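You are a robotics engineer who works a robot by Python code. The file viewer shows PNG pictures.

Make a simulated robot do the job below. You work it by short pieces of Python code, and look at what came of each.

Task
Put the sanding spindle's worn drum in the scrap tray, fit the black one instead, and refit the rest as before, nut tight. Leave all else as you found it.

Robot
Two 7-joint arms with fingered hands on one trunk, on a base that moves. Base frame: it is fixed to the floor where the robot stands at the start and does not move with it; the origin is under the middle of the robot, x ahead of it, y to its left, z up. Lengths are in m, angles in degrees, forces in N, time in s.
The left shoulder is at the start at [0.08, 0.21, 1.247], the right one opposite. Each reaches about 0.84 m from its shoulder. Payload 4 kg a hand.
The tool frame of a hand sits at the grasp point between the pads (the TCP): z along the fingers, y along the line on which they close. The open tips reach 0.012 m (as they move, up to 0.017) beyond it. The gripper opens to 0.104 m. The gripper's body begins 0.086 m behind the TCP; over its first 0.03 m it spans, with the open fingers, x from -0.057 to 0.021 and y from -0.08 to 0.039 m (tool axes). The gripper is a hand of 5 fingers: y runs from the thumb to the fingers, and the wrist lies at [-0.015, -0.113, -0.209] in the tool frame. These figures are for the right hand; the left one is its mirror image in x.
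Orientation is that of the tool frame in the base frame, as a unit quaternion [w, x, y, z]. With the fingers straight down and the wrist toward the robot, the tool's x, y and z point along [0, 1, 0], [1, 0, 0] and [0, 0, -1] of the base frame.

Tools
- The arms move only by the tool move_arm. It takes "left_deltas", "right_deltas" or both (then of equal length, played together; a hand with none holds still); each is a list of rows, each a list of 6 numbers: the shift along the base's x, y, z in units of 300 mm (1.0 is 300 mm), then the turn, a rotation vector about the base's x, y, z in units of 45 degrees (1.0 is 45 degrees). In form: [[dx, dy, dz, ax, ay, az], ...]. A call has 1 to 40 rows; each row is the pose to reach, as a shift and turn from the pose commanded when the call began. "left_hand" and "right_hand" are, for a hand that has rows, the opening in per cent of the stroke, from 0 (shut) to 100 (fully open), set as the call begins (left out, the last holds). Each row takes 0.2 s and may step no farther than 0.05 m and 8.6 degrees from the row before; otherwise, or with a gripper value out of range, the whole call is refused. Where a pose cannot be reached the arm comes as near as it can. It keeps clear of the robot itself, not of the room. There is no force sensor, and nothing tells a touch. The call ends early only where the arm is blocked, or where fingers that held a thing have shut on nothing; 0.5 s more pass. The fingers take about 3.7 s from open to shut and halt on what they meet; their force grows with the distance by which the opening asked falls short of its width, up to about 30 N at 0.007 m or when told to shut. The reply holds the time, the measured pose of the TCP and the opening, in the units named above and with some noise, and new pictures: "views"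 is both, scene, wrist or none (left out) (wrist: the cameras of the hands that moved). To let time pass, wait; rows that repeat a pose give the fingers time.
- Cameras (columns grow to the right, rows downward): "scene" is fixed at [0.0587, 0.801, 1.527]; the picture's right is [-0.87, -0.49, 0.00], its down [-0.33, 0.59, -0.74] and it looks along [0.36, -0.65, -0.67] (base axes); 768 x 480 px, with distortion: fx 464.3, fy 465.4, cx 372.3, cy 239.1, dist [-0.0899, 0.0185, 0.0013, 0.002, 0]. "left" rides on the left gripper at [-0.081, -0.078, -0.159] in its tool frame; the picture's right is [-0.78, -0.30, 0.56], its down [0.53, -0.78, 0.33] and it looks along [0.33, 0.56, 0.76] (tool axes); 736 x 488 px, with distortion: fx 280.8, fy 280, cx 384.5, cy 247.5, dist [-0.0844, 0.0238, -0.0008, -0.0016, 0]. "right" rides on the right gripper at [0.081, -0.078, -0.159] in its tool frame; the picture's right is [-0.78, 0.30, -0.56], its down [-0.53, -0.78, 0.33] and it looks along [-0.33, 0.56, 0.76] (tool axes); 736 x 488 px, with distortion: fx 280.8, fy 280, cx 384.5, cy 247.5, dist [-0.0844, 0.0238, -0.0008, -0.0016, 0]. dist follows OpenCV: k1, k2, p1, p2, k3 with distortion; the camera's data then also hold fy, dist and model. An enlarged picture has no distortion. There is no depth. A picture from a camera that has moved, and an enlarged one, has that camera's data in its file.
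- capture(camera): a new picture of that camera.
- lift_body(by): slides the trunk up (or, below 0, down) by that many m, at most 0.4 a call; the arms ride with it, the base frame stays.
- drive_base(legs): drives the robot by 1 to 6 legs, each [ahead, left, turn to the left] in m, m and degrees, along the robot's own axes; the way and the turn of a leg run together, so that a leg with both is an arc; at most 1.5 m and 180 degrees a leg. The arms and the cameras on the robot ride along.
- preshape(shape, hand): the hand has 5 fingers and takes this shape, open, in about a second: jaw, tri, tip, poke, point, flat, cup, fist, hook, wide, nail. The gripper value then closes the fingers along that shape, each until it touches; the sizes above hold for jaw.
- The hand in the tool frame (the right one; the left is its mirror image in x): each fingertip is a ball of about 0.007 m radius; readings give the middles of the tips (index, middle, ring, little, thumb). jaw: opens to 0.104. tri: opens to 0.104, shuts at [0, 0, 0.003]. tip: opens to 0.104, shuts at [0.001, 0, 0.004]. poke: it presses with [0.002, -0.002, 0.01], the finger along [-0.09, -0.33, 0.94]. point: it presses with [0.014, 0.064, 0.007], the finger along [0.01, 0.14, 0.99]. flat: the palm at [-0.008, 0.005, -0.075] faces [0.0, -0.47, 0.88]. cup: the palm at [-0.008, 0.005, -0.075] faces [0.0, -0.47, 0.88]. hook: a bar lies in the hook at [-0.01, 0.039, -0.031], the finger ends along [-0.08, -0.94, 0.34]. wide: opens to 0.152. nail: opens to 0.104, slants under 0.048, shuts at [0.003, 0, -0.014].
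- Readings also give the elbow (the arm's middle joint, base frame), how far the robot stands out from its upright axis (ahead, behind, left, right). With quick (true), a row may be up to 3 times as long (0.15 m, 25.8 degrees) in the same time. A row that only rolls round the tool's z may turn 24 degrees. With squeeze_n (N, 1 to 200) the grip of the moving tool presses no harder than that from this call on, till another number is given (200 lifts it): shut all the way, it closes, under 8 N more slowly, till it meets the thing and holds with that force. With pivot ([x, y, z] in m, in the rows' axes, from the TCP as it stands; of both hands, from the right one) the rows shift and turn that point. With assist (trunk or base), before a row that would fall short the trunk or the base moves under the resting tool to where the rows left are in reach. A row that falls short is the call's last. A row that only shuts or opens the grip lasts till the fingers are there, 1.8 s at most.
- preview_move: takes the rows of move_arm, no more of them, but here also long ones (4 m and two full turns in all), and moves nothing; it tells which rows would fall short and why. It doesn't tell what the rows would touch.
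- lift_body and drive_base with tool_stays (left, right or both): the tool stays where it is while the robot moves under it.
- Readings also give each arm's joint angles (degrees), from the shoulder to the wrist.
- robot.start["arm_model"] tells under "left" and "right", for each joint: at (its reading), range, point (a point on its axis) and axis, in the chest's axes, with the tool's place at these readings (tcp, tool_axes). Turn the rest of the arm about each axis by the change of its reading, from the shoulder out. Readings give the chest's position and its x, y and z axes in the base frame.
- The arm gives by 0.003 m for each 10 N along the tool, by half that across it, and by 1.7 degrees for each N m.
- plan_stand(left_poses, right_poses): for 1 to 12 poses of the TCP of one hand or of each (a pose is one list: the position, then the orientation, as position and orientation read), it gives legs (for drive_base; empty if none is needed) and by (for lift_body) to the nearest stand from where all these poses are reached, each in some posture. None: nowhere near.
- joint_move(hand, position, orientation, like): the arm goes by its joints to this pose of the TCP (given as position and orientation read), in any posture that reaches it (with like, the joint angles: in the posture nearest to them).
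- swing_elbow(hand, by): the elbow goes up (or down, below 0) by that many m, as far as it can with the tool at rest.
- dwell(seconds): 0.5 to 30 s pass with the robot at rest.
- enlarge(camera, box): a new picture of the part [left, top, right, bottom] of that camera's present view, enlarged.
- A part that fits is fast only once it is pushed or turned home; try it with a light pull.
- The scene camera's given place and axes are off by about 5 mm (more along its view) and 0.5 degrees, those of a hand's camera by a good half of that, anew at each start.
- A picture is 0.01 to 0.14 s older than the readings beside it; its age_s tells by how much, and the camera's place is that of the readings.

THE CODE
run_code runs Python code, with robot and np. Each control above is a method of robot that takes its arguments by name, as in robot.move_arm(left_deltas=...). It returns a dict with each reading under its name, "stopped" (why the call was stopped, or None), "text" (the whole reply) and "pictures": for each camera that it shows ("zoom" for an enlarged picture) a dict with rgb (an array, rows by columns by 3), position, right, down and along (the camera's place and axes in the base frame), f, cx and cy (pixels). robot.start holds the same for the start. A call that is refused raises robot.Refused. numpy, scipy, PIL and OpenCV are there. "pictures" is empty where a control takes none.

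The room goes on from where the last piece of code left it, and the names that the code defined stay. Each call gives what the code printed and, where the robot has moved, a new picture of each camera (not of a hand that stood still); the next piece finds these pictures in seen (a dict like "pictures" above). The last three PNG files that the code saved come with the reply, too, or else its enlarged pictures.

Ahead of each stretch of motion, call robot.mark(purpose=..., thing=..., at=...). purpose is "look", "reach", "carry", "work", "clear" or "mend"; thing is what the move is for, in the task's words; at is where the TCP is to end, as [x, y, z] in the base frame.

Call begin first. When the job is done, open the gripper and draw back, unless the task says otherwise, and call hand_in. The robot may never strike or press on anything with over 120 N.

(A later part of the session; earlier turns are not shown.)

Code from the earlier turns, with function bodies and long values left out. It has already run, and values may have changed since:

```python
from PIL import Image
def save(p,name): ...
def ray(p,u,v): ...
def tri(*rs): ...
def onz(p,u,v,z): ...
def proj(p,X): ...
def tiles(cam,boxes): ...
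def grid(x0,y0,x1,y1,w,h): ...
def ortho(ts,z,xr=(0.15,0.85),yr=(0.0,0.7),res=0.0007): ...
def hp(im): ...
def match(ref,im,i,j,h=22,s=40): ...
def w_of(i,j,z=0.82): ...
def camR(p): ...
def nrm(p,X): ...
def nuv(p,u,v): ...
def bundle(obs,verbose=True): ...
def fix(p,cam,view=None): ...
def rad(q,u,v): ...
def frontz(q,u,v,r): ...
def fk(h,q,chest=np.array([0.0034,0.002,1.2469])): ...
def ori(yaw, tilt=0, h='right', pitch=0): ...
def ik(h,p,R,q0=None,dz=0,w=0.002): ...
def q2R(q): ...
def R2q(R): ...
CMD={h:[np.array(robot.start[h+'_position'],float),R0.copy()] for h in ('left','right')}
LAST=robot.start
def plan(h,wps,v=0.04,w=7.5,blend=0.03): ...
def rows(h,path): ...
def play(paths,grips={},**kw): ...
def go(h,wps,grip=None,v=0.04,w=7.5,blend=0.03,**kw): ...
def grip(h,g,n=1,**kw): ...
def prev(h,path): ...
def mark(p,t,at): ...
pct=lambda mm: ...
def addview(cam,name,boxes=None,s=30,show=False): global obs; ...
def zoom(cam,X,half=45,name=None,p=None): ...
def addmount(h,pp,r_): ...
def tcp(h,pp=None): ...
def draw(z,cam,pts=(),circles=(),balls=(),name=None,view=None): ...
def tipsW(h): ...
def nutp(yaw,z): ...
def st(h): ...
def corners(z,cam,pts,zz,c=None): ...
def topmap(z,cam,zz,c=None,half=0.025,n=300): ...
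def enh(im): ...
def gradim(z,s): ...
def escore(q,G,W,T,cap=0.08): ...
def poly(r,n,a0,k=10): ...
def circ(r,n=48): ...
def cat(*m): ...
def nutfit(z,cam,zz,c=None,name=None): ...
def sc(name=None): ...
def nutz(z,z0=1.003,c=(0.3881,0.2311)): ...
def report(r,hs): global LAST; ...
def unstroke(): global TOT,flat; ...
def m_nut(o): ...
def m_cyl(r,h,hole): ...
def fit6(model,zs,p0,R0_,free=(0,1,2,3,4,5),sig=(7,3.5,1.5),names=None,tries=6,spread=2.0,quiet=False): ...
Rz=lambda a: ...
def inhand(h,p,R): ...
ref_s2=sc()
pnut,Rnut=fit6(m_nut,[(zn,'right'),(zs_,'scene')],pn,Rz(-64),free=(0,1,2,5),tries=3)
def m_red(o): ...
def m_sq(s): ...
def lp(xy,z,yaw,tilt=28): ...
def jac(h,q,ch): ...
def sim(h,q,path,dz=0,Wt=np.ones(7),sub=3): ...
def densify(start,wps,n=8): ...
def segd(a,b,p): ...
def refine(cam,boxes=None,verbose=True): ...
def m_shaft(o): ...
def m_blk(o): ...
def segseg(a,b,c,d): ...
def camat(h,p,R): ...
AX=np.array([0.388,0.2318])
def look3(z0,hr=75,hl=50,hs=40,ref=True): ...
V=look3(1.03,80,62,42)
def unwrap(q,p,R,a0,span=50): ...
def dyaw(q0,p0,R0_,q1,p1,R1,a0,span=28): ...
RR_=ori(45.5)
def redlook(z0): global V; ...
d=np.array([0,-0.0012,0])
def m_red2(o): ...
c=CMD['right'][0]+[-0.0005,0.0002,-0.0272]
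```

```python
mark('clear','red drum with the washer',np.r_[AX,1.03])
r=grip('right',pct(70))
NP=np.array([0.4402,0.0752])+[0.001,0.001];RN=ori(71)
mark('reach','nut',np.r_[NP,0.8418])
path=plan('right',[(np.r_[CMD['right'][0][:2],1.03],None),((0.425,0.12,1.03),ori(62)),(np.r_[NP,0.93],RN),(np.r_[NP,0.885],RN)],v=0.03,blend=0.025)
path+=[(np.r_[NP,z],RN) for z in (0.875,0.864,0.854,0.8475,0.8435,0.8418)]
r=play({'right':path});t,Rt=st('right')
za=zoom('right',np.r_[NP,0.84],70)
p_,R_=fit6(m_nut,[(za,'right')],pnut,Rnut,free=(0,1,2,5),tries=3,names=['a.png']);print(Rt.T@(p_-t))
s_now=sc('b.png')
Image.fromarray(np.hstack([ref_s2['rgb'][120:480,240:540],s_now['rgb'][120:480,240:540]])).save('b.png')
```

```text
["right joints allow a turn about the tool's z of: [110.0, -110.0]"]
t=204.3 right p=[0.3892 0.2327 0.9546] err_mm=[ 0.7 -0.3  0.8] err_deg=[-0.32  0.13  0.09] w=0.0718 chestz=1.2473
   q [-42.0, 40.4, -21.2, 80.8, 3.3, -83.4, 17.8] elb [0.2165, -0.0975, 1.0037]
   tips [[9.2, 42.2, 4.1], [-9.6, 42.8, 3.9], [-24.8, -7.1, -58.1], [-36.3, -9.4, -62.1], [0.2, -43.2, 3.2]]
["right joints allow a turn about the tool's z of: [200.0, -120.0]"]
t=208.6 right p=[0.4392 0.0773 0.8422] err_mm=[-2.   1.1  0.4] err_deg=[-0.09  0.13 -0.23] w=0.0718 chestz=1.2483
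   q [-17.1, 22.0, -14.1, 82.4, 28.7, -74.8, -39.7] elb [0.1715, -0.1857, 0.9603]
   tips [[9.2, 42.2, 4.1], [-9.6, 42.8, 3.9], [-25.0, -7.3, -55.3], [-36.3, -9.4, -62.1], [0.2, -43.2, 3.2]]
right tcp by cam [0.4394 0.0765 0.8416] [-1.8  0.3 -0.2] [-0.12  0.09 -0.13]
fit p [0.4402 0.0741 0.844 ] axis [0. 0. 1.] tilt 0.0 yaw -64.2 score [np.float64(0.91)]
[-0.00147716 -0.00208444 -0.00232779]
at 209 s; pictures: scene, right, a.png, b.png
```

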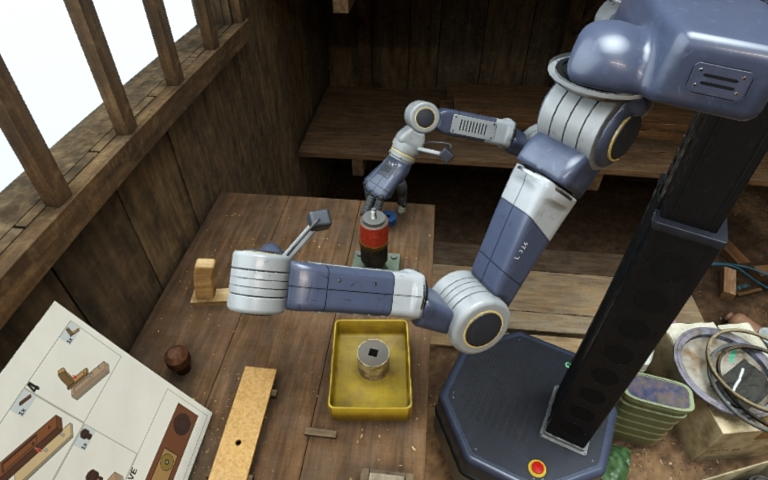

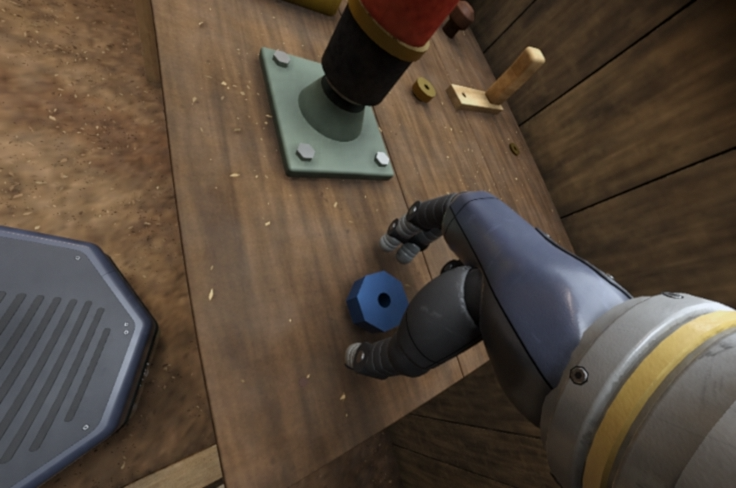

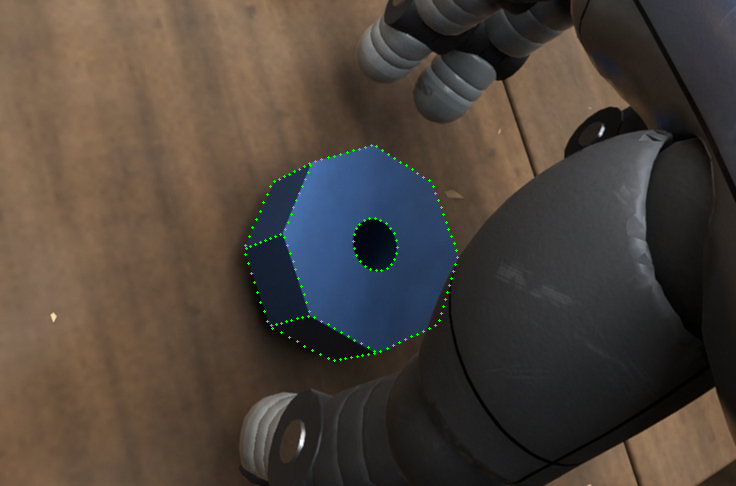

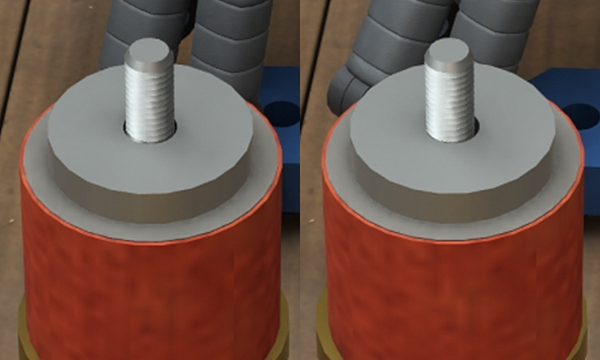

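```python
c=CMD['right'][0]+[0.0004,-0.002,-0.0015]
r=play({'right':[(c,RN)]*7},{'right':pct(24)},squeeze_n=15);t,Rt=st('right')
za=zoom('right',np.r_[NP,0.84],70)
p_,R_=fit6(m_nut,[(za,'right')],p_,R_,tries=3);nut_h=(Rt.T@(p_-t),Rt.T@R_);print(nut_h[0])
R152=ori(152);c=AX+[0.0005,0.0005]-(R152@nut_h[0])[:2]
mark('carry','nut',np.r_[c,1.003])
path=plan('right',[(np.r_[NP,0.93],ori(85)),((0.425,0.12,1.045),ori(120)),(np.r_[c,1.045],R152)],v=0.03,w=7,blend=0.04)+[(np.r_[c,z],R152) for z in (1.040,1.033,1.028,1.025,1.024)]
prev('right',path)
r=play({'right':path});t,Rt=st('right')
def nutlook(z0,R):
    global V;V=look3(z0-0.012,65,55,40)
    p,R=fit6(m_nut,V,np.r_[AX,z0],R,tries=4,sig=(5,2.5,1.2),spread=1,names=['a.png','b.png','c.png']);print('boss',(p-0.024*R[:,2]).round(4));return p,R
p_,R_=nutlook(1.029,Rt@nut_h[1])
```

```text
["right joints allow a turn about the tool's z of: [200.0, -120.0]"]
t=210.3 right p=[0.4399 0.0744 0.8396] err_mm=[-1.7  0.2 -0.7] err_deg=[-0.09  0.13 -0.23] w=0.0321 chestz=1.2483
   q [-16.7, 21.8, -13.9, 82.3, 28.8, -74.8, -40.2] elb [0.1699, -0.1872, 0.9609]
   tips [[8.5, 21.1, 3.3], [-7.0, 21.0, 3.8], [-24.6, -6.9, -62.9], [-36.5, -7.5, -68.1], [0.0, -26.9, 3.0]]
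right tcp by cam [0.4409 0.0735 0.8399] [-0.7 -0.7 -0.4] [-0.11  0.06 -0.15]
fit p [0.4417 0.0729 0.8412] axis [-0.05  -0.158  0.986] tilt 9.6 yaw -59.2 score [np.float64(0.61)]
[-0.00094221 -0.00025637 -0.00131182]
every row is in reach
right fingertips at the last pose, as now bent (base frame): [[0.365, 0.234, 1.02], [0.373, 0.249, 1.02], [0.405, 0.251, 1.086], [0.411, 0.26, 1.092], [0.411, 0.219, 1.021]]
["right joints allow a turn about the tool's z of: [220.0, -10.0]"]
t=215.0 right p=[0.3869 0.232  1.0233] err_mm=[-0.9  0.4 -0.7] err_deg=[ 0.22 -0.14  0.01] w=0.0308 chestz=1.2464
   q [-38.4, 76.4, -25.1, 27.7, 62.5, -106.1, -92.8] elb [0.3096, -0.0383, 1.1595]
   tips [[8.5, 21.1, 3.3], [-7.0, 21.0, 3.8], [-25.6, -4.1, -66.7], [-37.6, -6.9, -70.3], [0.0, -26.9, 3.0]]
right tcp by cam [0.3881 0.2327 1.0242] [0.3 1.1 0.2] [ 0.14 -0.2   0.06]
fit p [0.3889 0.2304 1.0286] axis [-0.006  0.     1.   ] tilt 0.3 yaw 16.0 score [np.float64(0.82), np.float64(0.66), np.float64(0.56)]
boss [0.389  0.2304 1.0046]
at 215 s; pictures: scene, right, a.png, b.png, c.png
```

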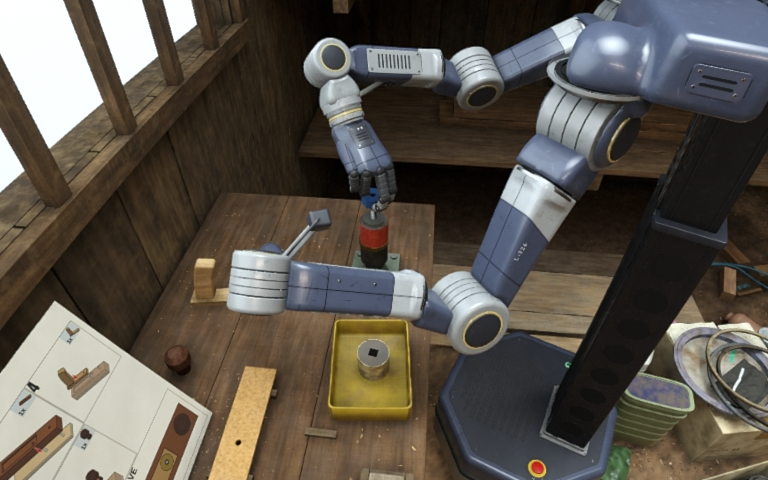

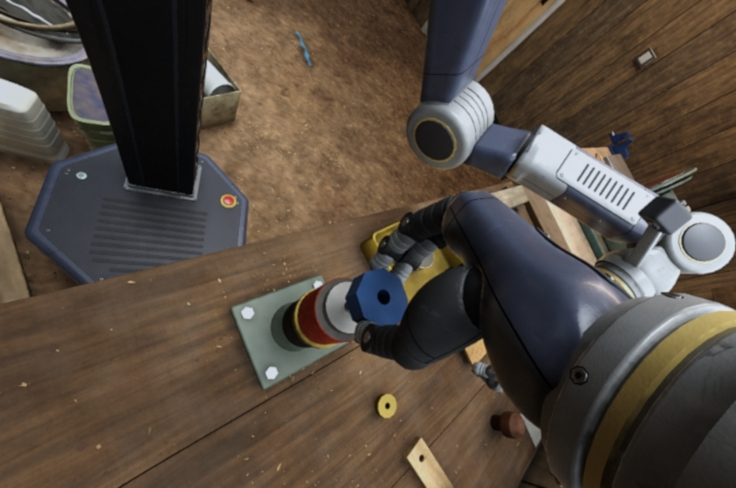

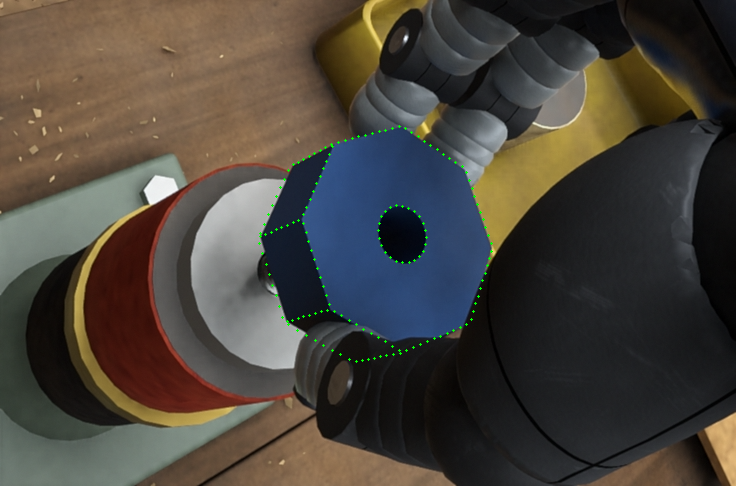

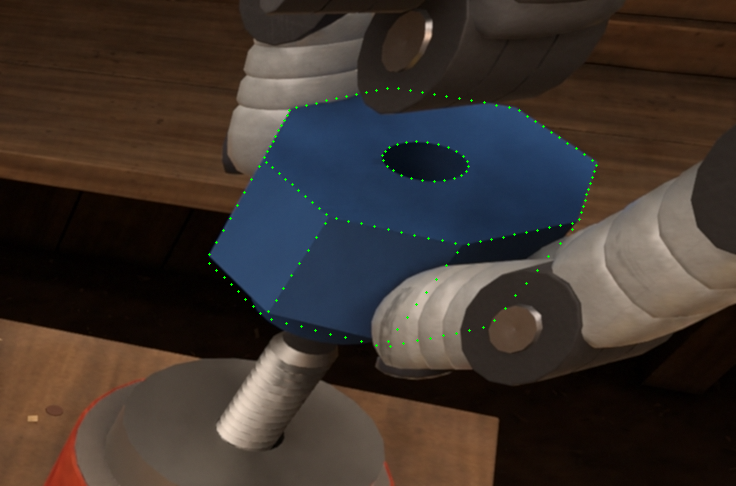

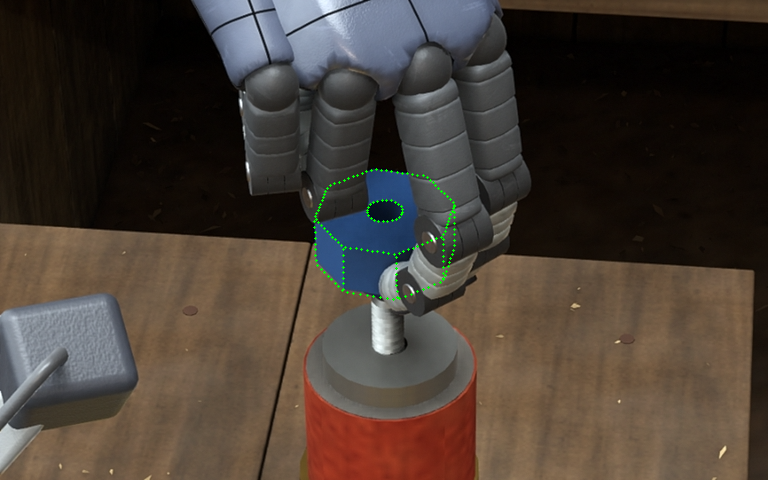

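```python
SA=np.array([0.388,0.2314])
mark('work','nut',np.r_[AX,0.998])
c=CMD['right'][0]+np.r_[SA-p_[:2],0]
r=play({'right':[(c+[0,0,-z],R152) for z in (0.0005,0.002,0.004,0.006,0.008,0.010)]});st('right')
p_,R_=nutlook(1.019,R_)
```

```text
["right joints allow a turn about the tool's z of: [220.0, -10.0]"]
t=216.7 right p=[0.3866 0.2332 1.0148] err_mm=[-0.4  0.6  0.8] err_deg=[ 0.06 -0.1   0.01] w=0.0308 chestz=1.2464
   q [-38.6, 75.5, -25.2, 27.4, 62.2, -105.2, -93.4] elb [0.3093, -0.0373, 1.1515]
   tips [[8.5, 21.1, 3.3], [-7.0, 21.0, 3.8], [-25.6, -4.1, -66.7], [-37.6, -6.9, -70.3], [0.0, -26.9, 3.0]]
right tcp by cam [0.3871 0.2328 1.0136] [ 0.2  0.3 -0.4] [ 0.   -0.34  0.03]
fit p [0.388  0.2316 1.0191] axis [-0.001  0.001  1.   ] tilt 0.1 yaw 16.0 score [np.float64(0.8), np.float64(0.66), np.float64(0.55)]
boss [0.388  0.2316 0.9951]
at 217 s; pictures: scene, right, a.png, b.png, c.png
```

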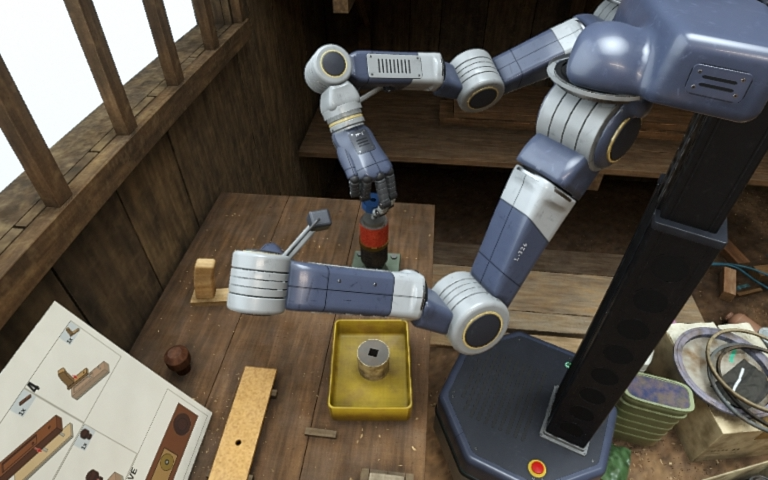

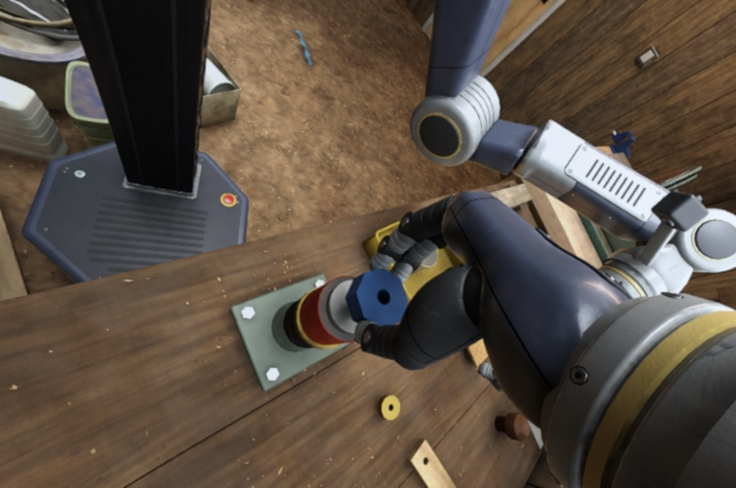

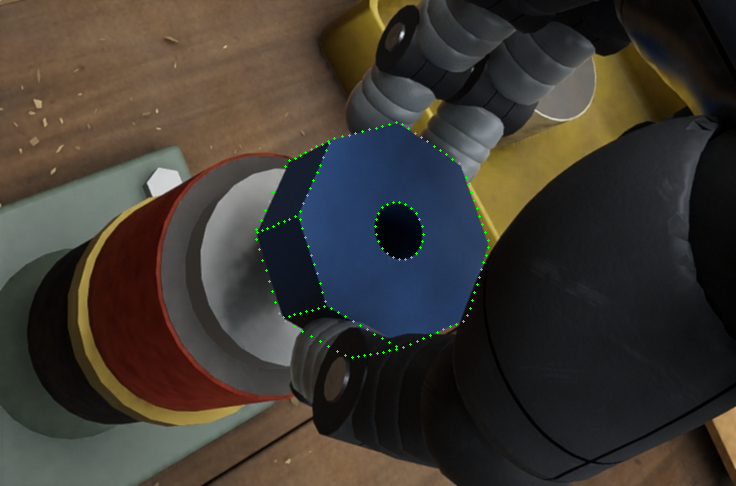

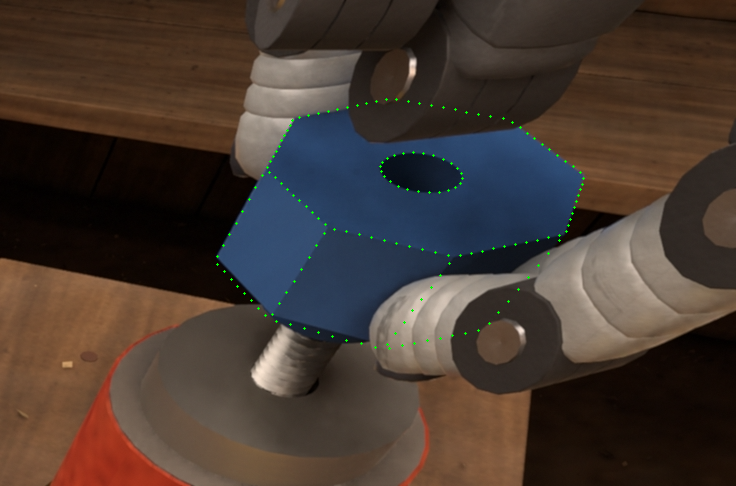

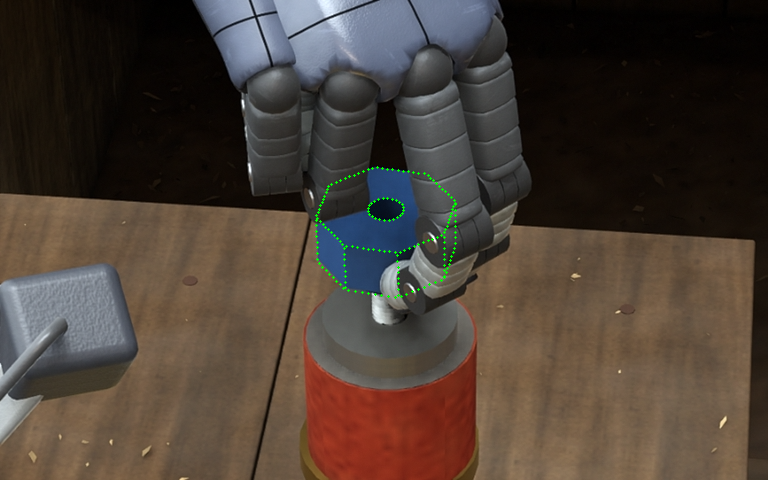

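```python
nut_c=R152.T@(p_-CMD['right'][0]);print(nut_c)
c=CMD['right'][0].copy()
r=play({'right':[(c+[0,0,-z],R152) for z in (0.002,0.005,0.008,0.010,0.0115,0.0125)]});st('right')
p_,R_=nutlook(1.0085,R_)
```

```text
[ 0.00036102 -0.00135993 -0.00507322]
["right joints allow a turn about the tool's z of: [220.0, -10.0]"]
t=218.0 right p=[0.3872 0.2327 1.0051] err_mm=[0.2 0.1 3.6] err_deg=[ 0.22 -0.14  0.01] w=0.0308 chestz=1.2465
   q [-38.4, 74.2, -25.2, 28.0, 62.0, -104.4, -93.9] elb [0.3085, -0.0407, 1.1472]
   tips [[8.5, 21.1, 3.3], [-8.9, 21.2, 3.7], [-25.6, -4.1, -66.7], [-37.6, -6.9, -70.3], [0.0, -26.9, 3.0]]
right tcp by cam [0.385  0.2322 1.0041] [-1.9 -0.4  2.6] [ 0.2  -0.22 -0.02]
fit p [0.3877 0.2316 1.0088] axis [-0.004 -0.004  1.   ] tilt 0.4 yaw 16.4 score [np.float64(0.77), np.float64(0.61), np.float64(0.52)]
boss [0.3878 0.2317 0.9848]
at 218 s; pictures: scene, right, a.png, b.png, c.png
```

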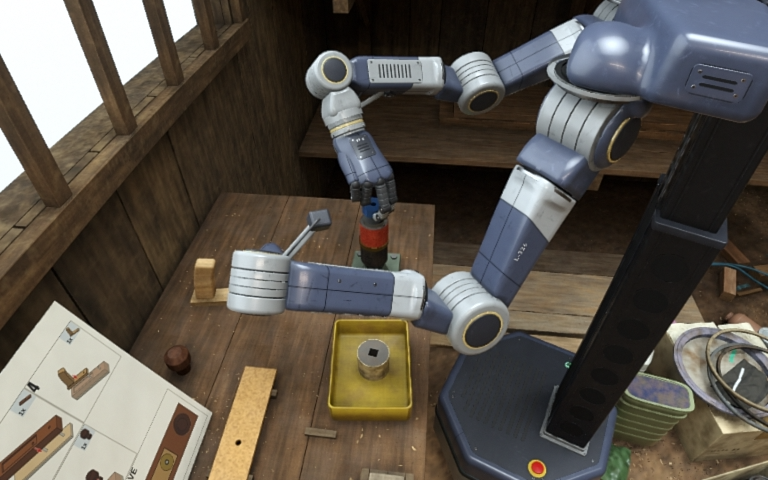

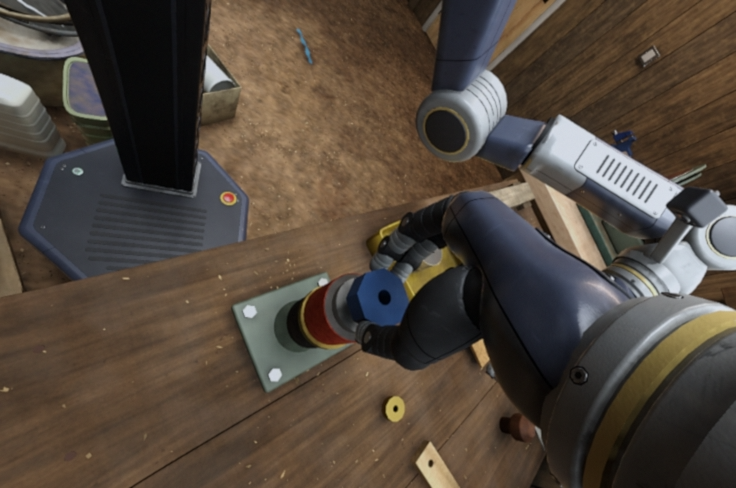

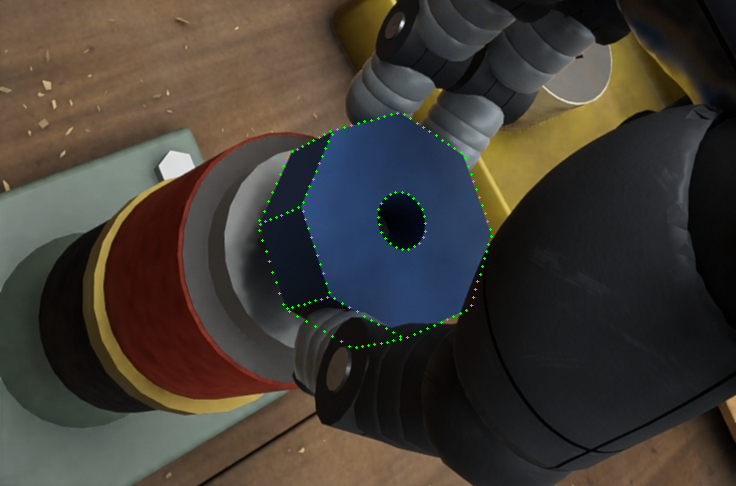

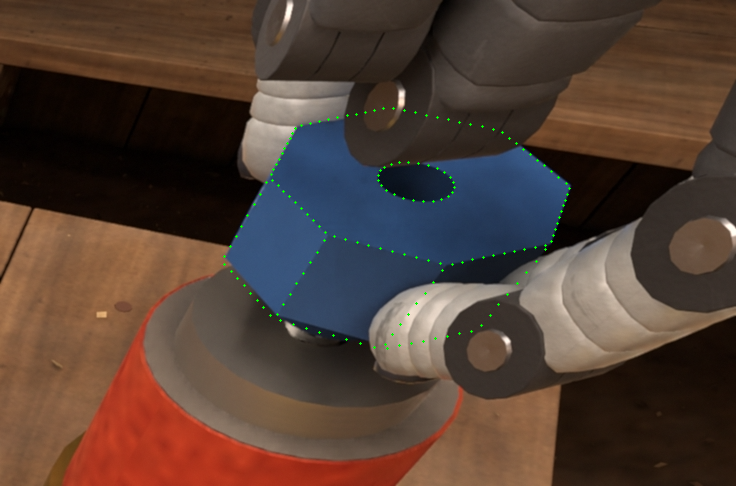

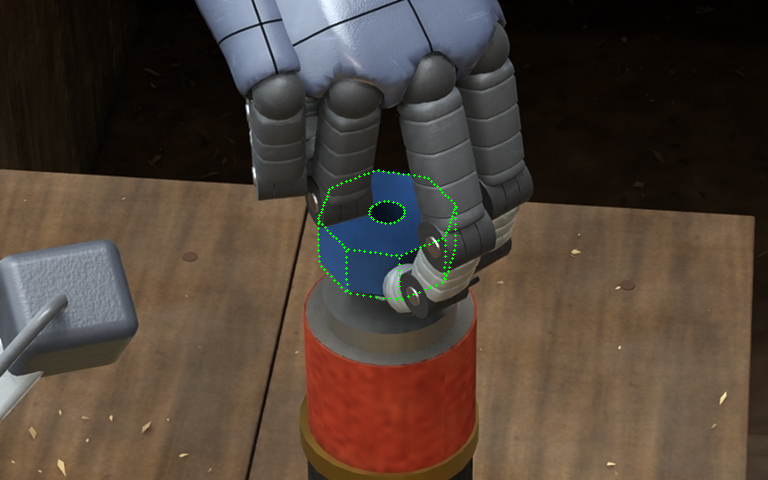

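```python
def spin(y0,y1,z0,z1,nc,w=12):
    c0=CMD['right'][0][:2]+(ori(y0)@nc)[:2]
    n=int(np.ceil(abs(y1-y0)/w+2));sp=np.minimum(1,np.minimum(np.arange(1,n+1),np.arange(n,0,-1))/3.);u=np.cumsum(sp)/sp.sum()
    return [(np.r_[c0-(ori(y0+(y1-y0)*k)@nc)[:2],z0+(z1-z0)*k],ori(y0+(y1-y0)*k)) for k in u]
z0=CMD['right'][0][2]
r=play({'right':spin(152,14,z0+0.0005,z0,np.array([0.0002,-0.0016,0]),w=11)});st('right')
za_,fa=nutz(sc('c.png'),1.008)
c=CMD['right'][0].copy()
r=play({'right':[(c+[0,0,z],ori(14)) for z in (0.0025,0.0045)]});st('right')
zb_,fb=nutz(sc('b.png'),1.009)
```

```text
["right joints allow a turn about the tool's z of: [80.0, -150.0]"]
t=221.4 right p=[0.3904 0.2309 1.0038] err_mm=[ 0.5 -0.9  2.3] err_deg=[ 0.29 -0.37 -0.03] w=0.031 chestz=1.2469
   q [-46.9, 50.2, -26.9, 76.9, -9.7, -100.6, 51.6] elb [0.2385, -0.0572, 1.0421]
   tips [[8.8, 21.7, 3.6], [-8.9, 21.2, 3.7], [-25.6, -4.1, -66.7], [-37.6, -6.9, -70.3], [0.7, -27.4, 3.2]]
right tcp by cam [0.3901 0.2326 1.0037] [0.3 0.8 2.2] [ 0.35 -0.31 -0.01]
nut z 1.00785 lat 0.05 flat 12.6 score 0.95
["right joints allow a turn about the tool's z of: [80.0, -150.0]"]
t=222.2 right p=[0.3904 0.2313 1.0043] err_mm=[ 0.5 -0.5 -1.7] err_deg=[ 0.02 -0.16 -0.03] w=0.031 chestz=1.2468
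   q [-47.0, 50.5, -26.9, 76.5, -9.6, -100.9, 51.5] elb [0.2365, -0.0516, 1.0425]
   tips [[8.8, 21.7, 3.6], [-8.9, 21.2, 3.7], [-25.6, -4.1, -66.7], [-37.6, -6.9, -70.3], [-0.4, -27.0, 3.1]]
right tcp by cam [0.3898 0.2305 1.0036] [-0.  -1.4 -2.4] [-0.01 -0.1  -0.11]
nut z 1.00788 lat 0.08 flat 13.2 score 0.95
at 222 s; pictures: scene, right, c.png, b.png
```

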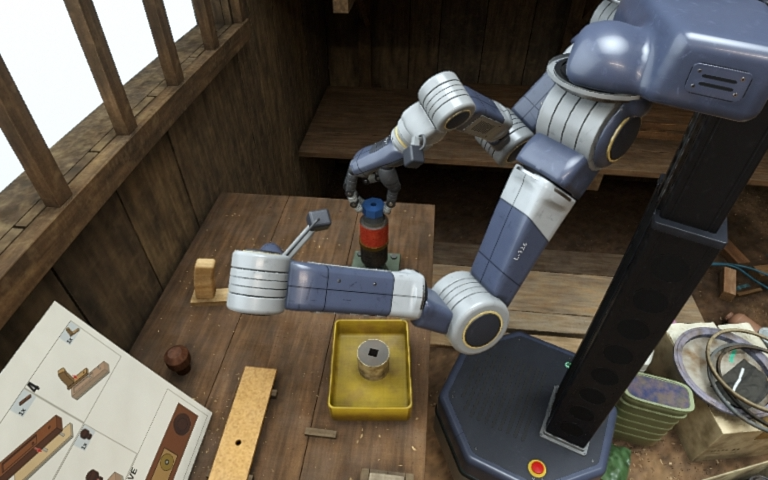

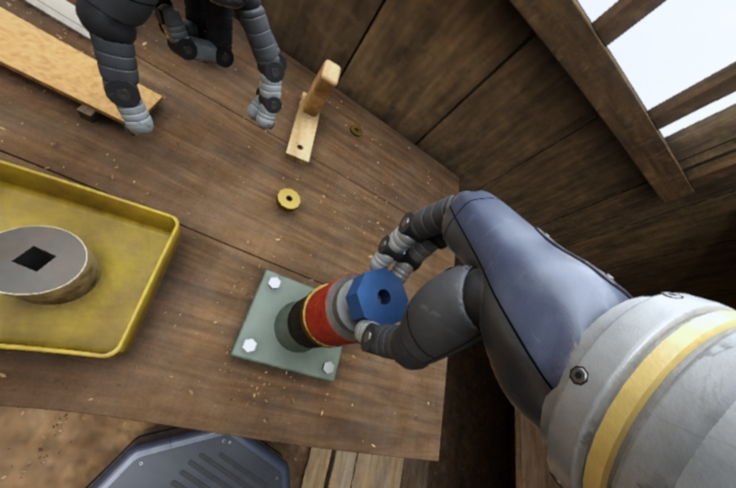

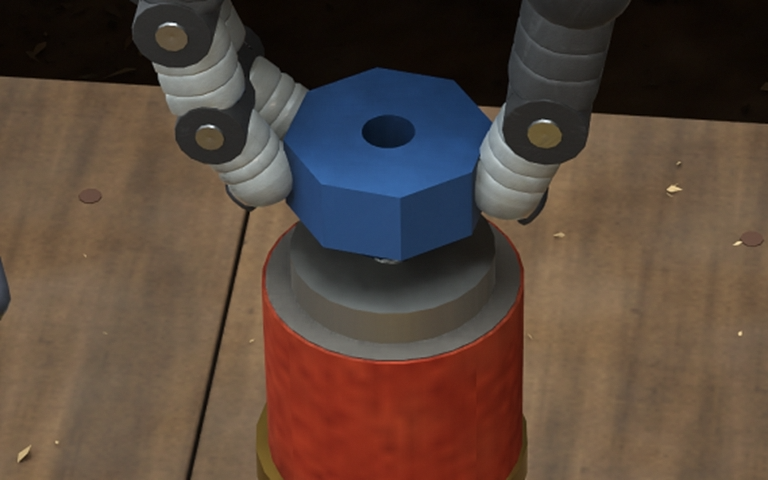

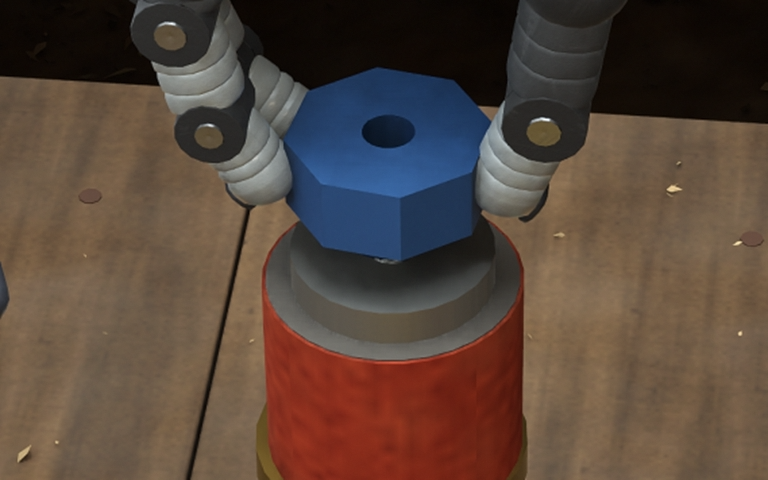

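```python
AX=np.array([0.3881,0.232]);zn_,flat=zb_,fb;QUIET=True
def onstroke():
    global zn_,flat
    zg=zn_-0.0055
    grip('right',pct(52));go('right',[nutp(flat+135,zg)],w=18)
    grip('right',pct(24));r=go('right',[nutp(12,zg-0.0008)],w=15)
    z,f=nutz(sc('c.png'),zn_-0.0005);dz=zn_-z;zn_,flat=z,f
    print('== sank',round(dz*1000,2),'left deg',round((z-1.00247)/0.0015*360));return dz<0.0004 or f>20 or r['stopped']
for k in range(5):
    if onstroke(): break
```

```text
t=223.7 right err=[-0.8  0.4  0. ] rz=[ 0.02 -0.16 -0.03] w=0.0521 thumb=[0.0002, -0.036, 0.0026]
  t=226.1 right err=[-1.4 -0.5  1.1] rz=[ 0.04  0.16 -0.09] w=0.0522 thumb=[0.0002, -0.036, 0.0026]
  t=227.4 right err=[-1.3 -0.3  0.8] rz=[ 0.1   0.06 -0.24] w=0.0335 thumb=[0.0005, -0.0247, 0.0028]
  t=230.2 right err=[-0.6  0.   1.5] rz=[ 0.28 -0.38 -0.07] w=0.032 thumb=[-0.0009, -0.0251, 0.0033]
nut z 1.00728 lat -0.01 flat 13.4 score 0.95
== sank 0.6 left deg 1154
  t=231.7 right err=[ 0.2 -0.7  0.4] rz=[ 0.11 -0.23  0.09] w=0.0521 thumb=[-0.0008, -0.0342, 0.0027]
  t=234.2 right err=[0.6 3.7 0.6] rz=[0.26 0.01 0.2 ] w=0.0521 thumb=[-0.0008, -0.0342, 0.0027]
  t=235.3 right err=[1.6 2.4 0.6] rz=[ 0.1   0.06 -0.21] w=0.0342 thumb=[0.0002, -0.0259, 0.0027]
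  t=238.2 right err=[ 1.4 -3.6  1.5] rz=[ 0.18 -0.14 -0.23] w=0.0327 thumb=[0.0002, -0.0242, 0.0034]
nut z 1.00669 lat -0.02 flat 14.5 score 0.95
== sank 0.59 left deg 1014
  t=239.7 right err=[-1.6 -0.2 -0.7] rz=[0.   0.   0.18] w=0.052 thumb=[0.0002, -0.0342, 0.0032]
  t=242.3 right err=[-0.3 -1.   1.4] rz=[0.09 0.31 0.23] w=0.052 thumb=[0.0002, -0.0342, 0.0032]
  t=243.4 right err=[ 0.  -1.2  1. ] rz=[0.04 0.16 0.08] w=0.035 thumb=[0.0002, -0.0247, 0.0035]
  t=246.3 right err=[-0.5  0.7  0.5] rz=[ 0.02 -0.16  0.02] w=0.034 thumb=[-0.0001, -0.024, 0.0025]
nut z 1.00618 lat -0.02 flat 12.0 score 0.95
== sank 0.52 left deg 890
  t=247.8 right err=[-0.7  0.4  0. ] rz=[-0.16 -0.02 -0.07] w=0.0518 thumb=[-0.0006, -0.034, 0.0038]
  t=250.3 right err=[-1.4  0.5  1.2] rz=[-0.05  0.1   0.24] w=0.0518 thumb=[-0.0006, -0.034, 0.0038]
  t=251.4 right err=[-1.1  0.3  0.8] rz=[-0.11  0.2   0.14] w=0.035 thumb=[-0.0001, -0.0232, 0.0035]
  t=254.1 right err=[-0.2  0.   0.5] rz=[-0.18  0.14 -0.39] w=0.0341 thumb=[-0.0001, -0.0232, 0.0035]
nut z 1.00559 lat -0.07 flat 12.0 score 0.95
== sank 0.59 left deg 748
  t=255.6 right err=[-1.3  0.6  0.2] rz=[-0.27  0.22  0.02] w=0.0521 thumb=[0.0002, -0.034, 0.0029]
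  t=258.0 right err=[-1.2  1.4  1.1] rz=[0.05 0.16 0.22] w=0.0521 thumb=[0.0002, -0.034, 0.0029]
  t=259.3 right err=[ 0.7 -0.7  0.8] rz=[ 0.09  0.31 -0.03] w=0.0349 thumb=[-0.0007, -0.0252, 0.0031]
  t=262.1 right err=[-0.3 -1.2  1.5] rz=[ 0.09 -0.07 -0.14] w=0.0344 thumb=[-0.0002, -0.0251, 0.0033]
nut z 1.005 lat -0.03 flat 13.4 score 0.95
== sank 0.58 left deg 608
at 262 s; pictures: scene, right, c.png
```

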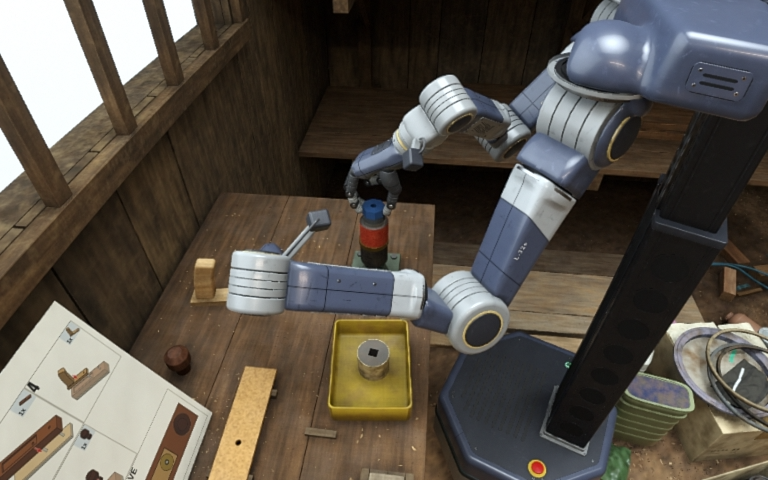

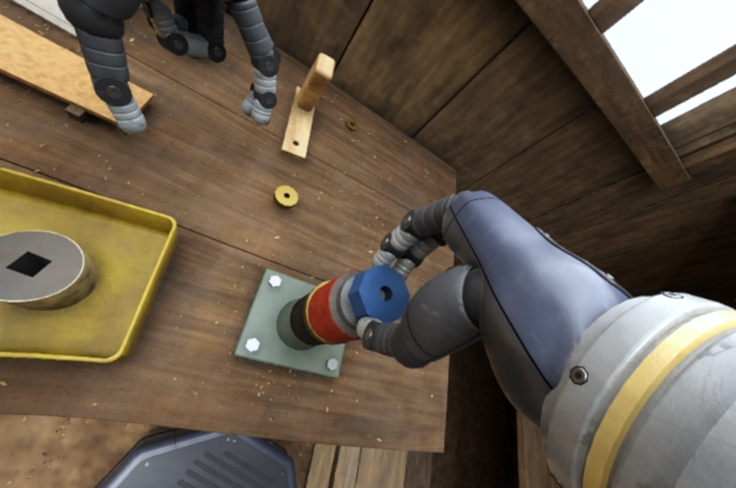

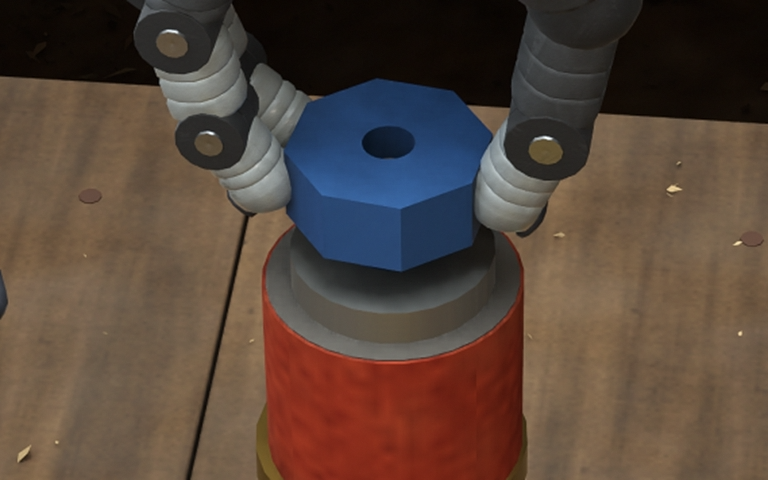

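```python
for k in range(4):
    if onstroke(): break
print(LAST['right_joint angles'])
```

```text
t=263.6 right err=[-1.4 -1.   0.6] rz=[-0.18  0.14  0.02] w=0.0519 thumb=[0.0, -0.0338, 0.0025]
  t=266.4 right err=[-1.8  0.6  1.6] rz=[0.04 0.16 0.02] w=0.0523 thumb=[0.0, -0.0338, 0.0025]
  t=267.5 right err=[ 0.2 -0.2  1. ] rz=[-0.01  0.26  0.02] w=0.0367 thumb=[-0.0011, -0.0246, 0.0019]
  t=270.2 right err=[ 0.1 -1.3  1.1] rz=[ 0.03 -0.32  0.25] w=0.0345 thumb=[-0.0001, -0.025, 0.0025]
nut z 1.00446 lat -0.02 flat 12.4 score 0.95
== sank 0.55 left deg 477
  t=271.7 right err=[-0.6 -0.9  0.5] rz=[-0.32 -0.03  0.34] w=0.052 thumb=[0.0006, -0.0337, 0.0023]
  t=274.1 right err=[-0.6  0.7  0.7] rz=[ 0.26  0.01 -0.03] w=0.052 thumb=[0.0006, -0.0337, 0.0023]
  t=275.2 right err=[-0.3  0.4 -0.3] rz=[ 0.1   0.06 -0.03] w=0.0358 thumb=[0.0, -0.0251, 0.0018]
  t=278.1 right err=[0.1 0.1 0. ] rz=[ 0.27 -0.22 -0.23] w=0.0338 thumb=[0.0008, -0.0238, 0.0028]
nut z 1.0039 lat -0.05 flat 14.2 score 0.94
== sank 0.55 left deg 343
  t=279.6 right err=[-1.3 -0.3  0.3] rz=[ 0.09 -0.07 -0.07] w=0.0516 thumb=[0.0002, -0.0338, 0.0027]
  t=282.8 right err=[-0.2  0.6  0.2] rz=[ 0.    0.   -0.09] w=0.0519 thumb=[0.0002, -0.0338, 0.0027]
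  t=284.1 right err=[-0.5  1.   0.3] rz=[ 0.06 -0.1  -0.09] w=0.034 thumb=[0.0008, -0.0247, 0.0022]
  t=286.9 right err=[ 1.  -0.7  0.7] rz=[-0.06 -0.25 -0.14] w=0.0338 thumb=[0.0005, -0.0243, 0.0018]
nut z 1.00335 lat -0.02 flat 13.2 score 0.94
== sank 0.55 left deg 210
  t=288.4 right err=[-0.5  1.5 -0.1] rz=[-0.22 -0.27  0.02] w=0.0514 thumb=[-0.0003, -0.0334, 0.0028]
  t=290.9 right err=[-0.2  1.2  0.4] rz=[0.19 0.37 0.11] w=0.0517 thumb=[-0.0003, -0.0334, 0.0028]
  t=292.0 right err=[-0.1  0.7 -0.7] rz=[ 0.14  0.21 -0.05] w=0.0363 thumb=[-0.0006, -0.0249, 0.0025]
  t=294.8 right err=[-0.1 -1.5  0.5] rz=[ 0.39  0.12 -0.14] w=0.0337 thumb=[-0.0001, -0.0257, 0.0026]
nut z 1.00279 lat -0.05 flat 13.3 score 0.94
== sank 0.56 left deg 76
[-42.2, 52.5, -36.2, 76.1, -3.3, -101.7, 58.6]
at 295 s; pictures: scene, right, c.png
```

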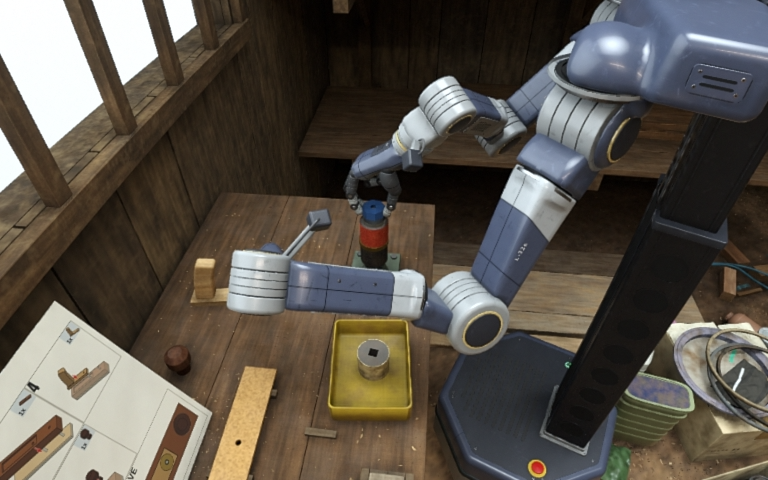

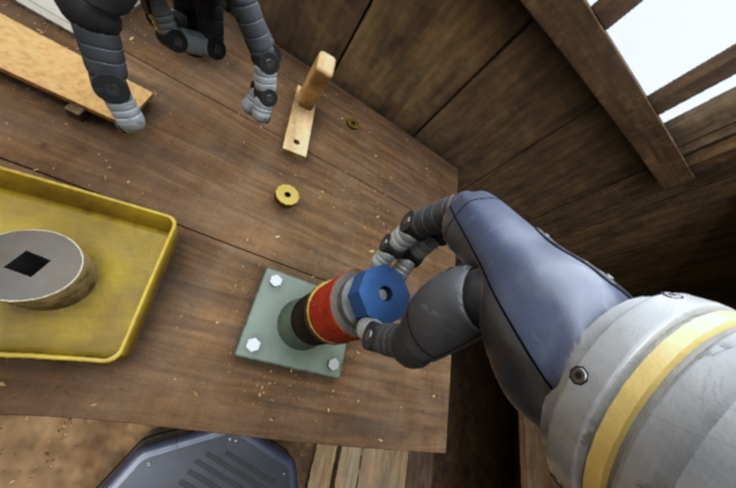

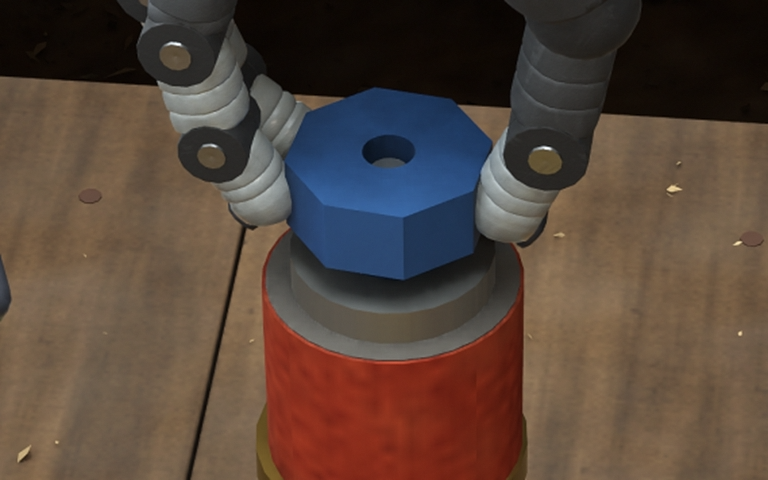

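```python
zg=0.9968;y0=flat+135
grip('right',pct(52));go('right',[nutp(y0,zg)],w=18)
grip('right',0,squeeze_n=200)
def nutang(expect):
    C,a=nutfit(zoom('right',np.r_[AX,0.995],70),'right',1.0025,name='a.png');f=a-22.5;f+=45*np.round((expect-f)/45);return f
f0=nutang(y0);print('start',f0)
r=go('right',[nutp(75,zg-0.0004)],w=10);f1=nutang(82);print('hand 75 nut',f1,'turned',f0-f1)
r=go('right',[nutp(58,zg-0.0005)],w=6);f2=nutang(f1-8);print('hand 58 nut',f2,'turned',f0-f2);nutz(sc('c.png'),1.0025)
```

```text
t=296.3 right err=[-0.4 -0.3 -0.2] rz=[ 0.06  0.25 -0.14] w=0.0518 thumb=[0.0001, -0.034, 0.0026]
  t=298.7 right err=[-2.3  0.4  1. ] rz=[0.04 0.16 0.24] w=0.0518 thumb=[0.0001, -0.034, 0.0026]
  t=300.4 right err=[-0.2  0.3 -0.1] rz=[ 0.    0.   -0.12] w=0.0297 thumb=[-0.0011, -0.025, 0.0034]
right nut [0.3883 0.2315 1.0025] corner 36.8 flat 14.3 score 0.85
start 149.2522445388716
  t=302.7 right err=[ 0.   0.  -0.6] rz=[ 0.24  0.08 -0.06] w=0.0269 thumb=[-0.0007, -0.024, 0.0028]
right nut [0.3871 0.2327 1.0025] corner 13.3 flat 35.8 score 0.89
hand 75 nut 80.81165923543459 turned 68.440585303437
  t=304.0 right err=[ 0.2 -0.3 -0.5] rz=[ 0.17  0.19 -0.16] w=0.0275 thumb=[0.0001, -0.0237, 0.0025]
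right nut [0.3868 0.2331 1.0025] corner 38.9 flat 16.4 score 0.85
hand 58 nut 61.416931775001515 turned 87.83531276387008
nut z 1.00237 lat -0.05 flat 16.6 score 0.94
at 304 s; pictures: scene, right, a.png, c.png
```

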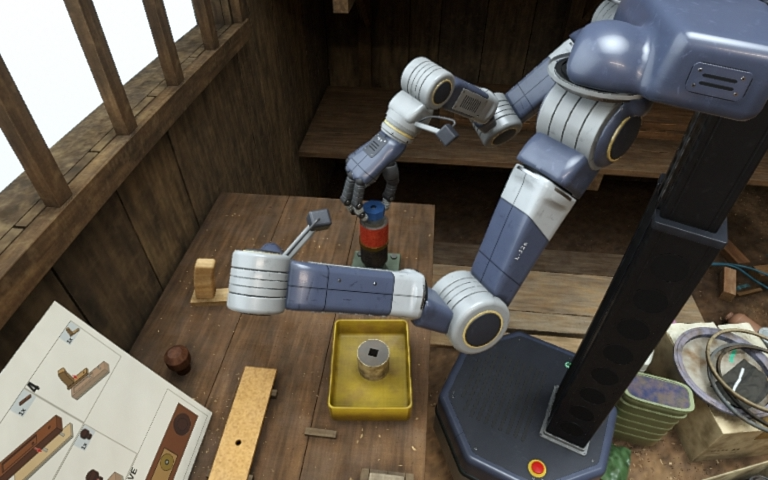

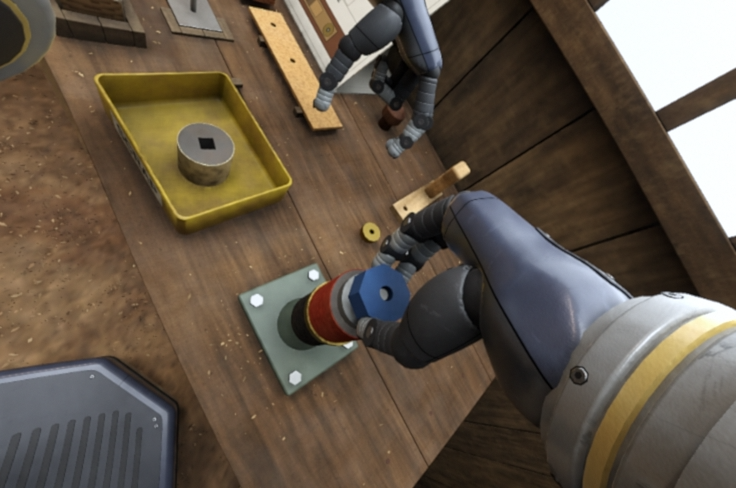

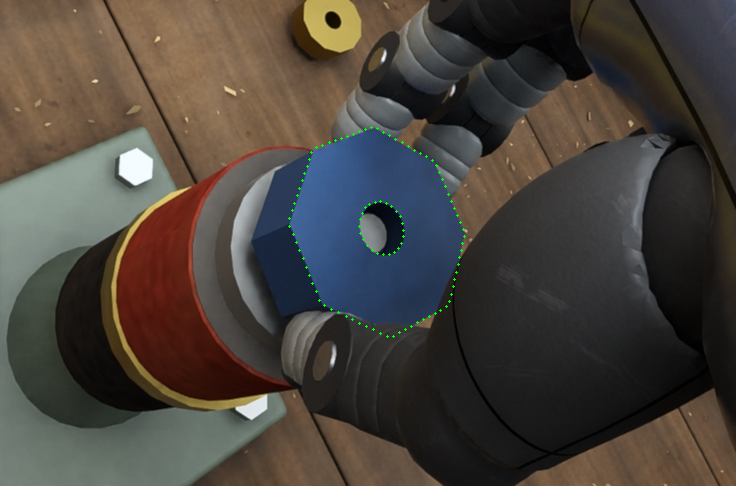

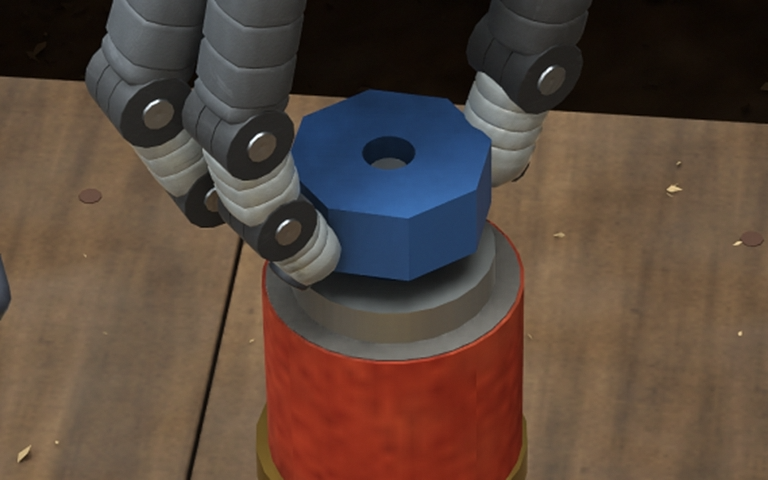

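```python
fp=f2
for y in (45,33,21):
    r=go('right',[nutp(y,zg-0.0006)],w=6);f=nutang(fp-6);print('hand',y,'nut',f,'lag',f-y,'tips',(np.array(r['right_fingertips'])[[0,1,4]]*1000).round(1).tolist());nutz(sc('c.png'),1.0025)
    fp=f
    if f-y>18: break
```

```text
t=305.2 right err=[ 0.2 -0.5 -0.4] rz=[ 0.15  0.06 -0.18] w=0.0269 thumb=[-0.0005, -0.0238, 0.0027]
right nut [0.3887 0.2321 1.0025] corner 28.1 flat 5.6 score 0.87
hand 45 nut 50.63709320498996 lag 5.637093204989959 tips [[9.5, 21.4, 4.6], [-9.8, 20.8, 3.2], [-0.5, -23.8, 2.7]]
nut z 1.00229 lat -0.01 flat 5.7 score 0.96
  t=306.4 right err=[-0.2 -0.3 -0.5] rz=[ 0.    0.   -0.23] w=0.0268 thumb=[-0.0018, -0.0237, 0.0033]
right nut [0.3896 0.2326 1.0025] corner 18.7 flat 41.2 score 0.87
hand 33 nut 41.1955491129123 lag 8.195549112912303 tips [[9.5, 21.4, 4.6], [-10.0, 22.1, 3.1], [-1.8, -23.7, 3.3]]
nut z 1.00232 lat 0.05 flat 39.4 score 0.95
  t=307.5 right err=[-0.3 -0.5 -0.6] rz=[ 0.15 -0.38 -0.06] w=0.0268 thumb=[-0.0018, -0.0237, 0.0033]
right nut [0.3884 0.2314 1.0025] corner 7.1 flat 29.6 score 0.89
hand 21 nut 29.621279220143922 lag 8.621279220143922 tips [[9.5, 21.4, 4.6], [-10.0, 22.1, 3.1], [-1.8, -23.7, 3.3]]
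nut z 1.00227 lat 0.03 flat 28.5 score 0.94
at 308 s; pictures: scene, right, a.png, c.png
```

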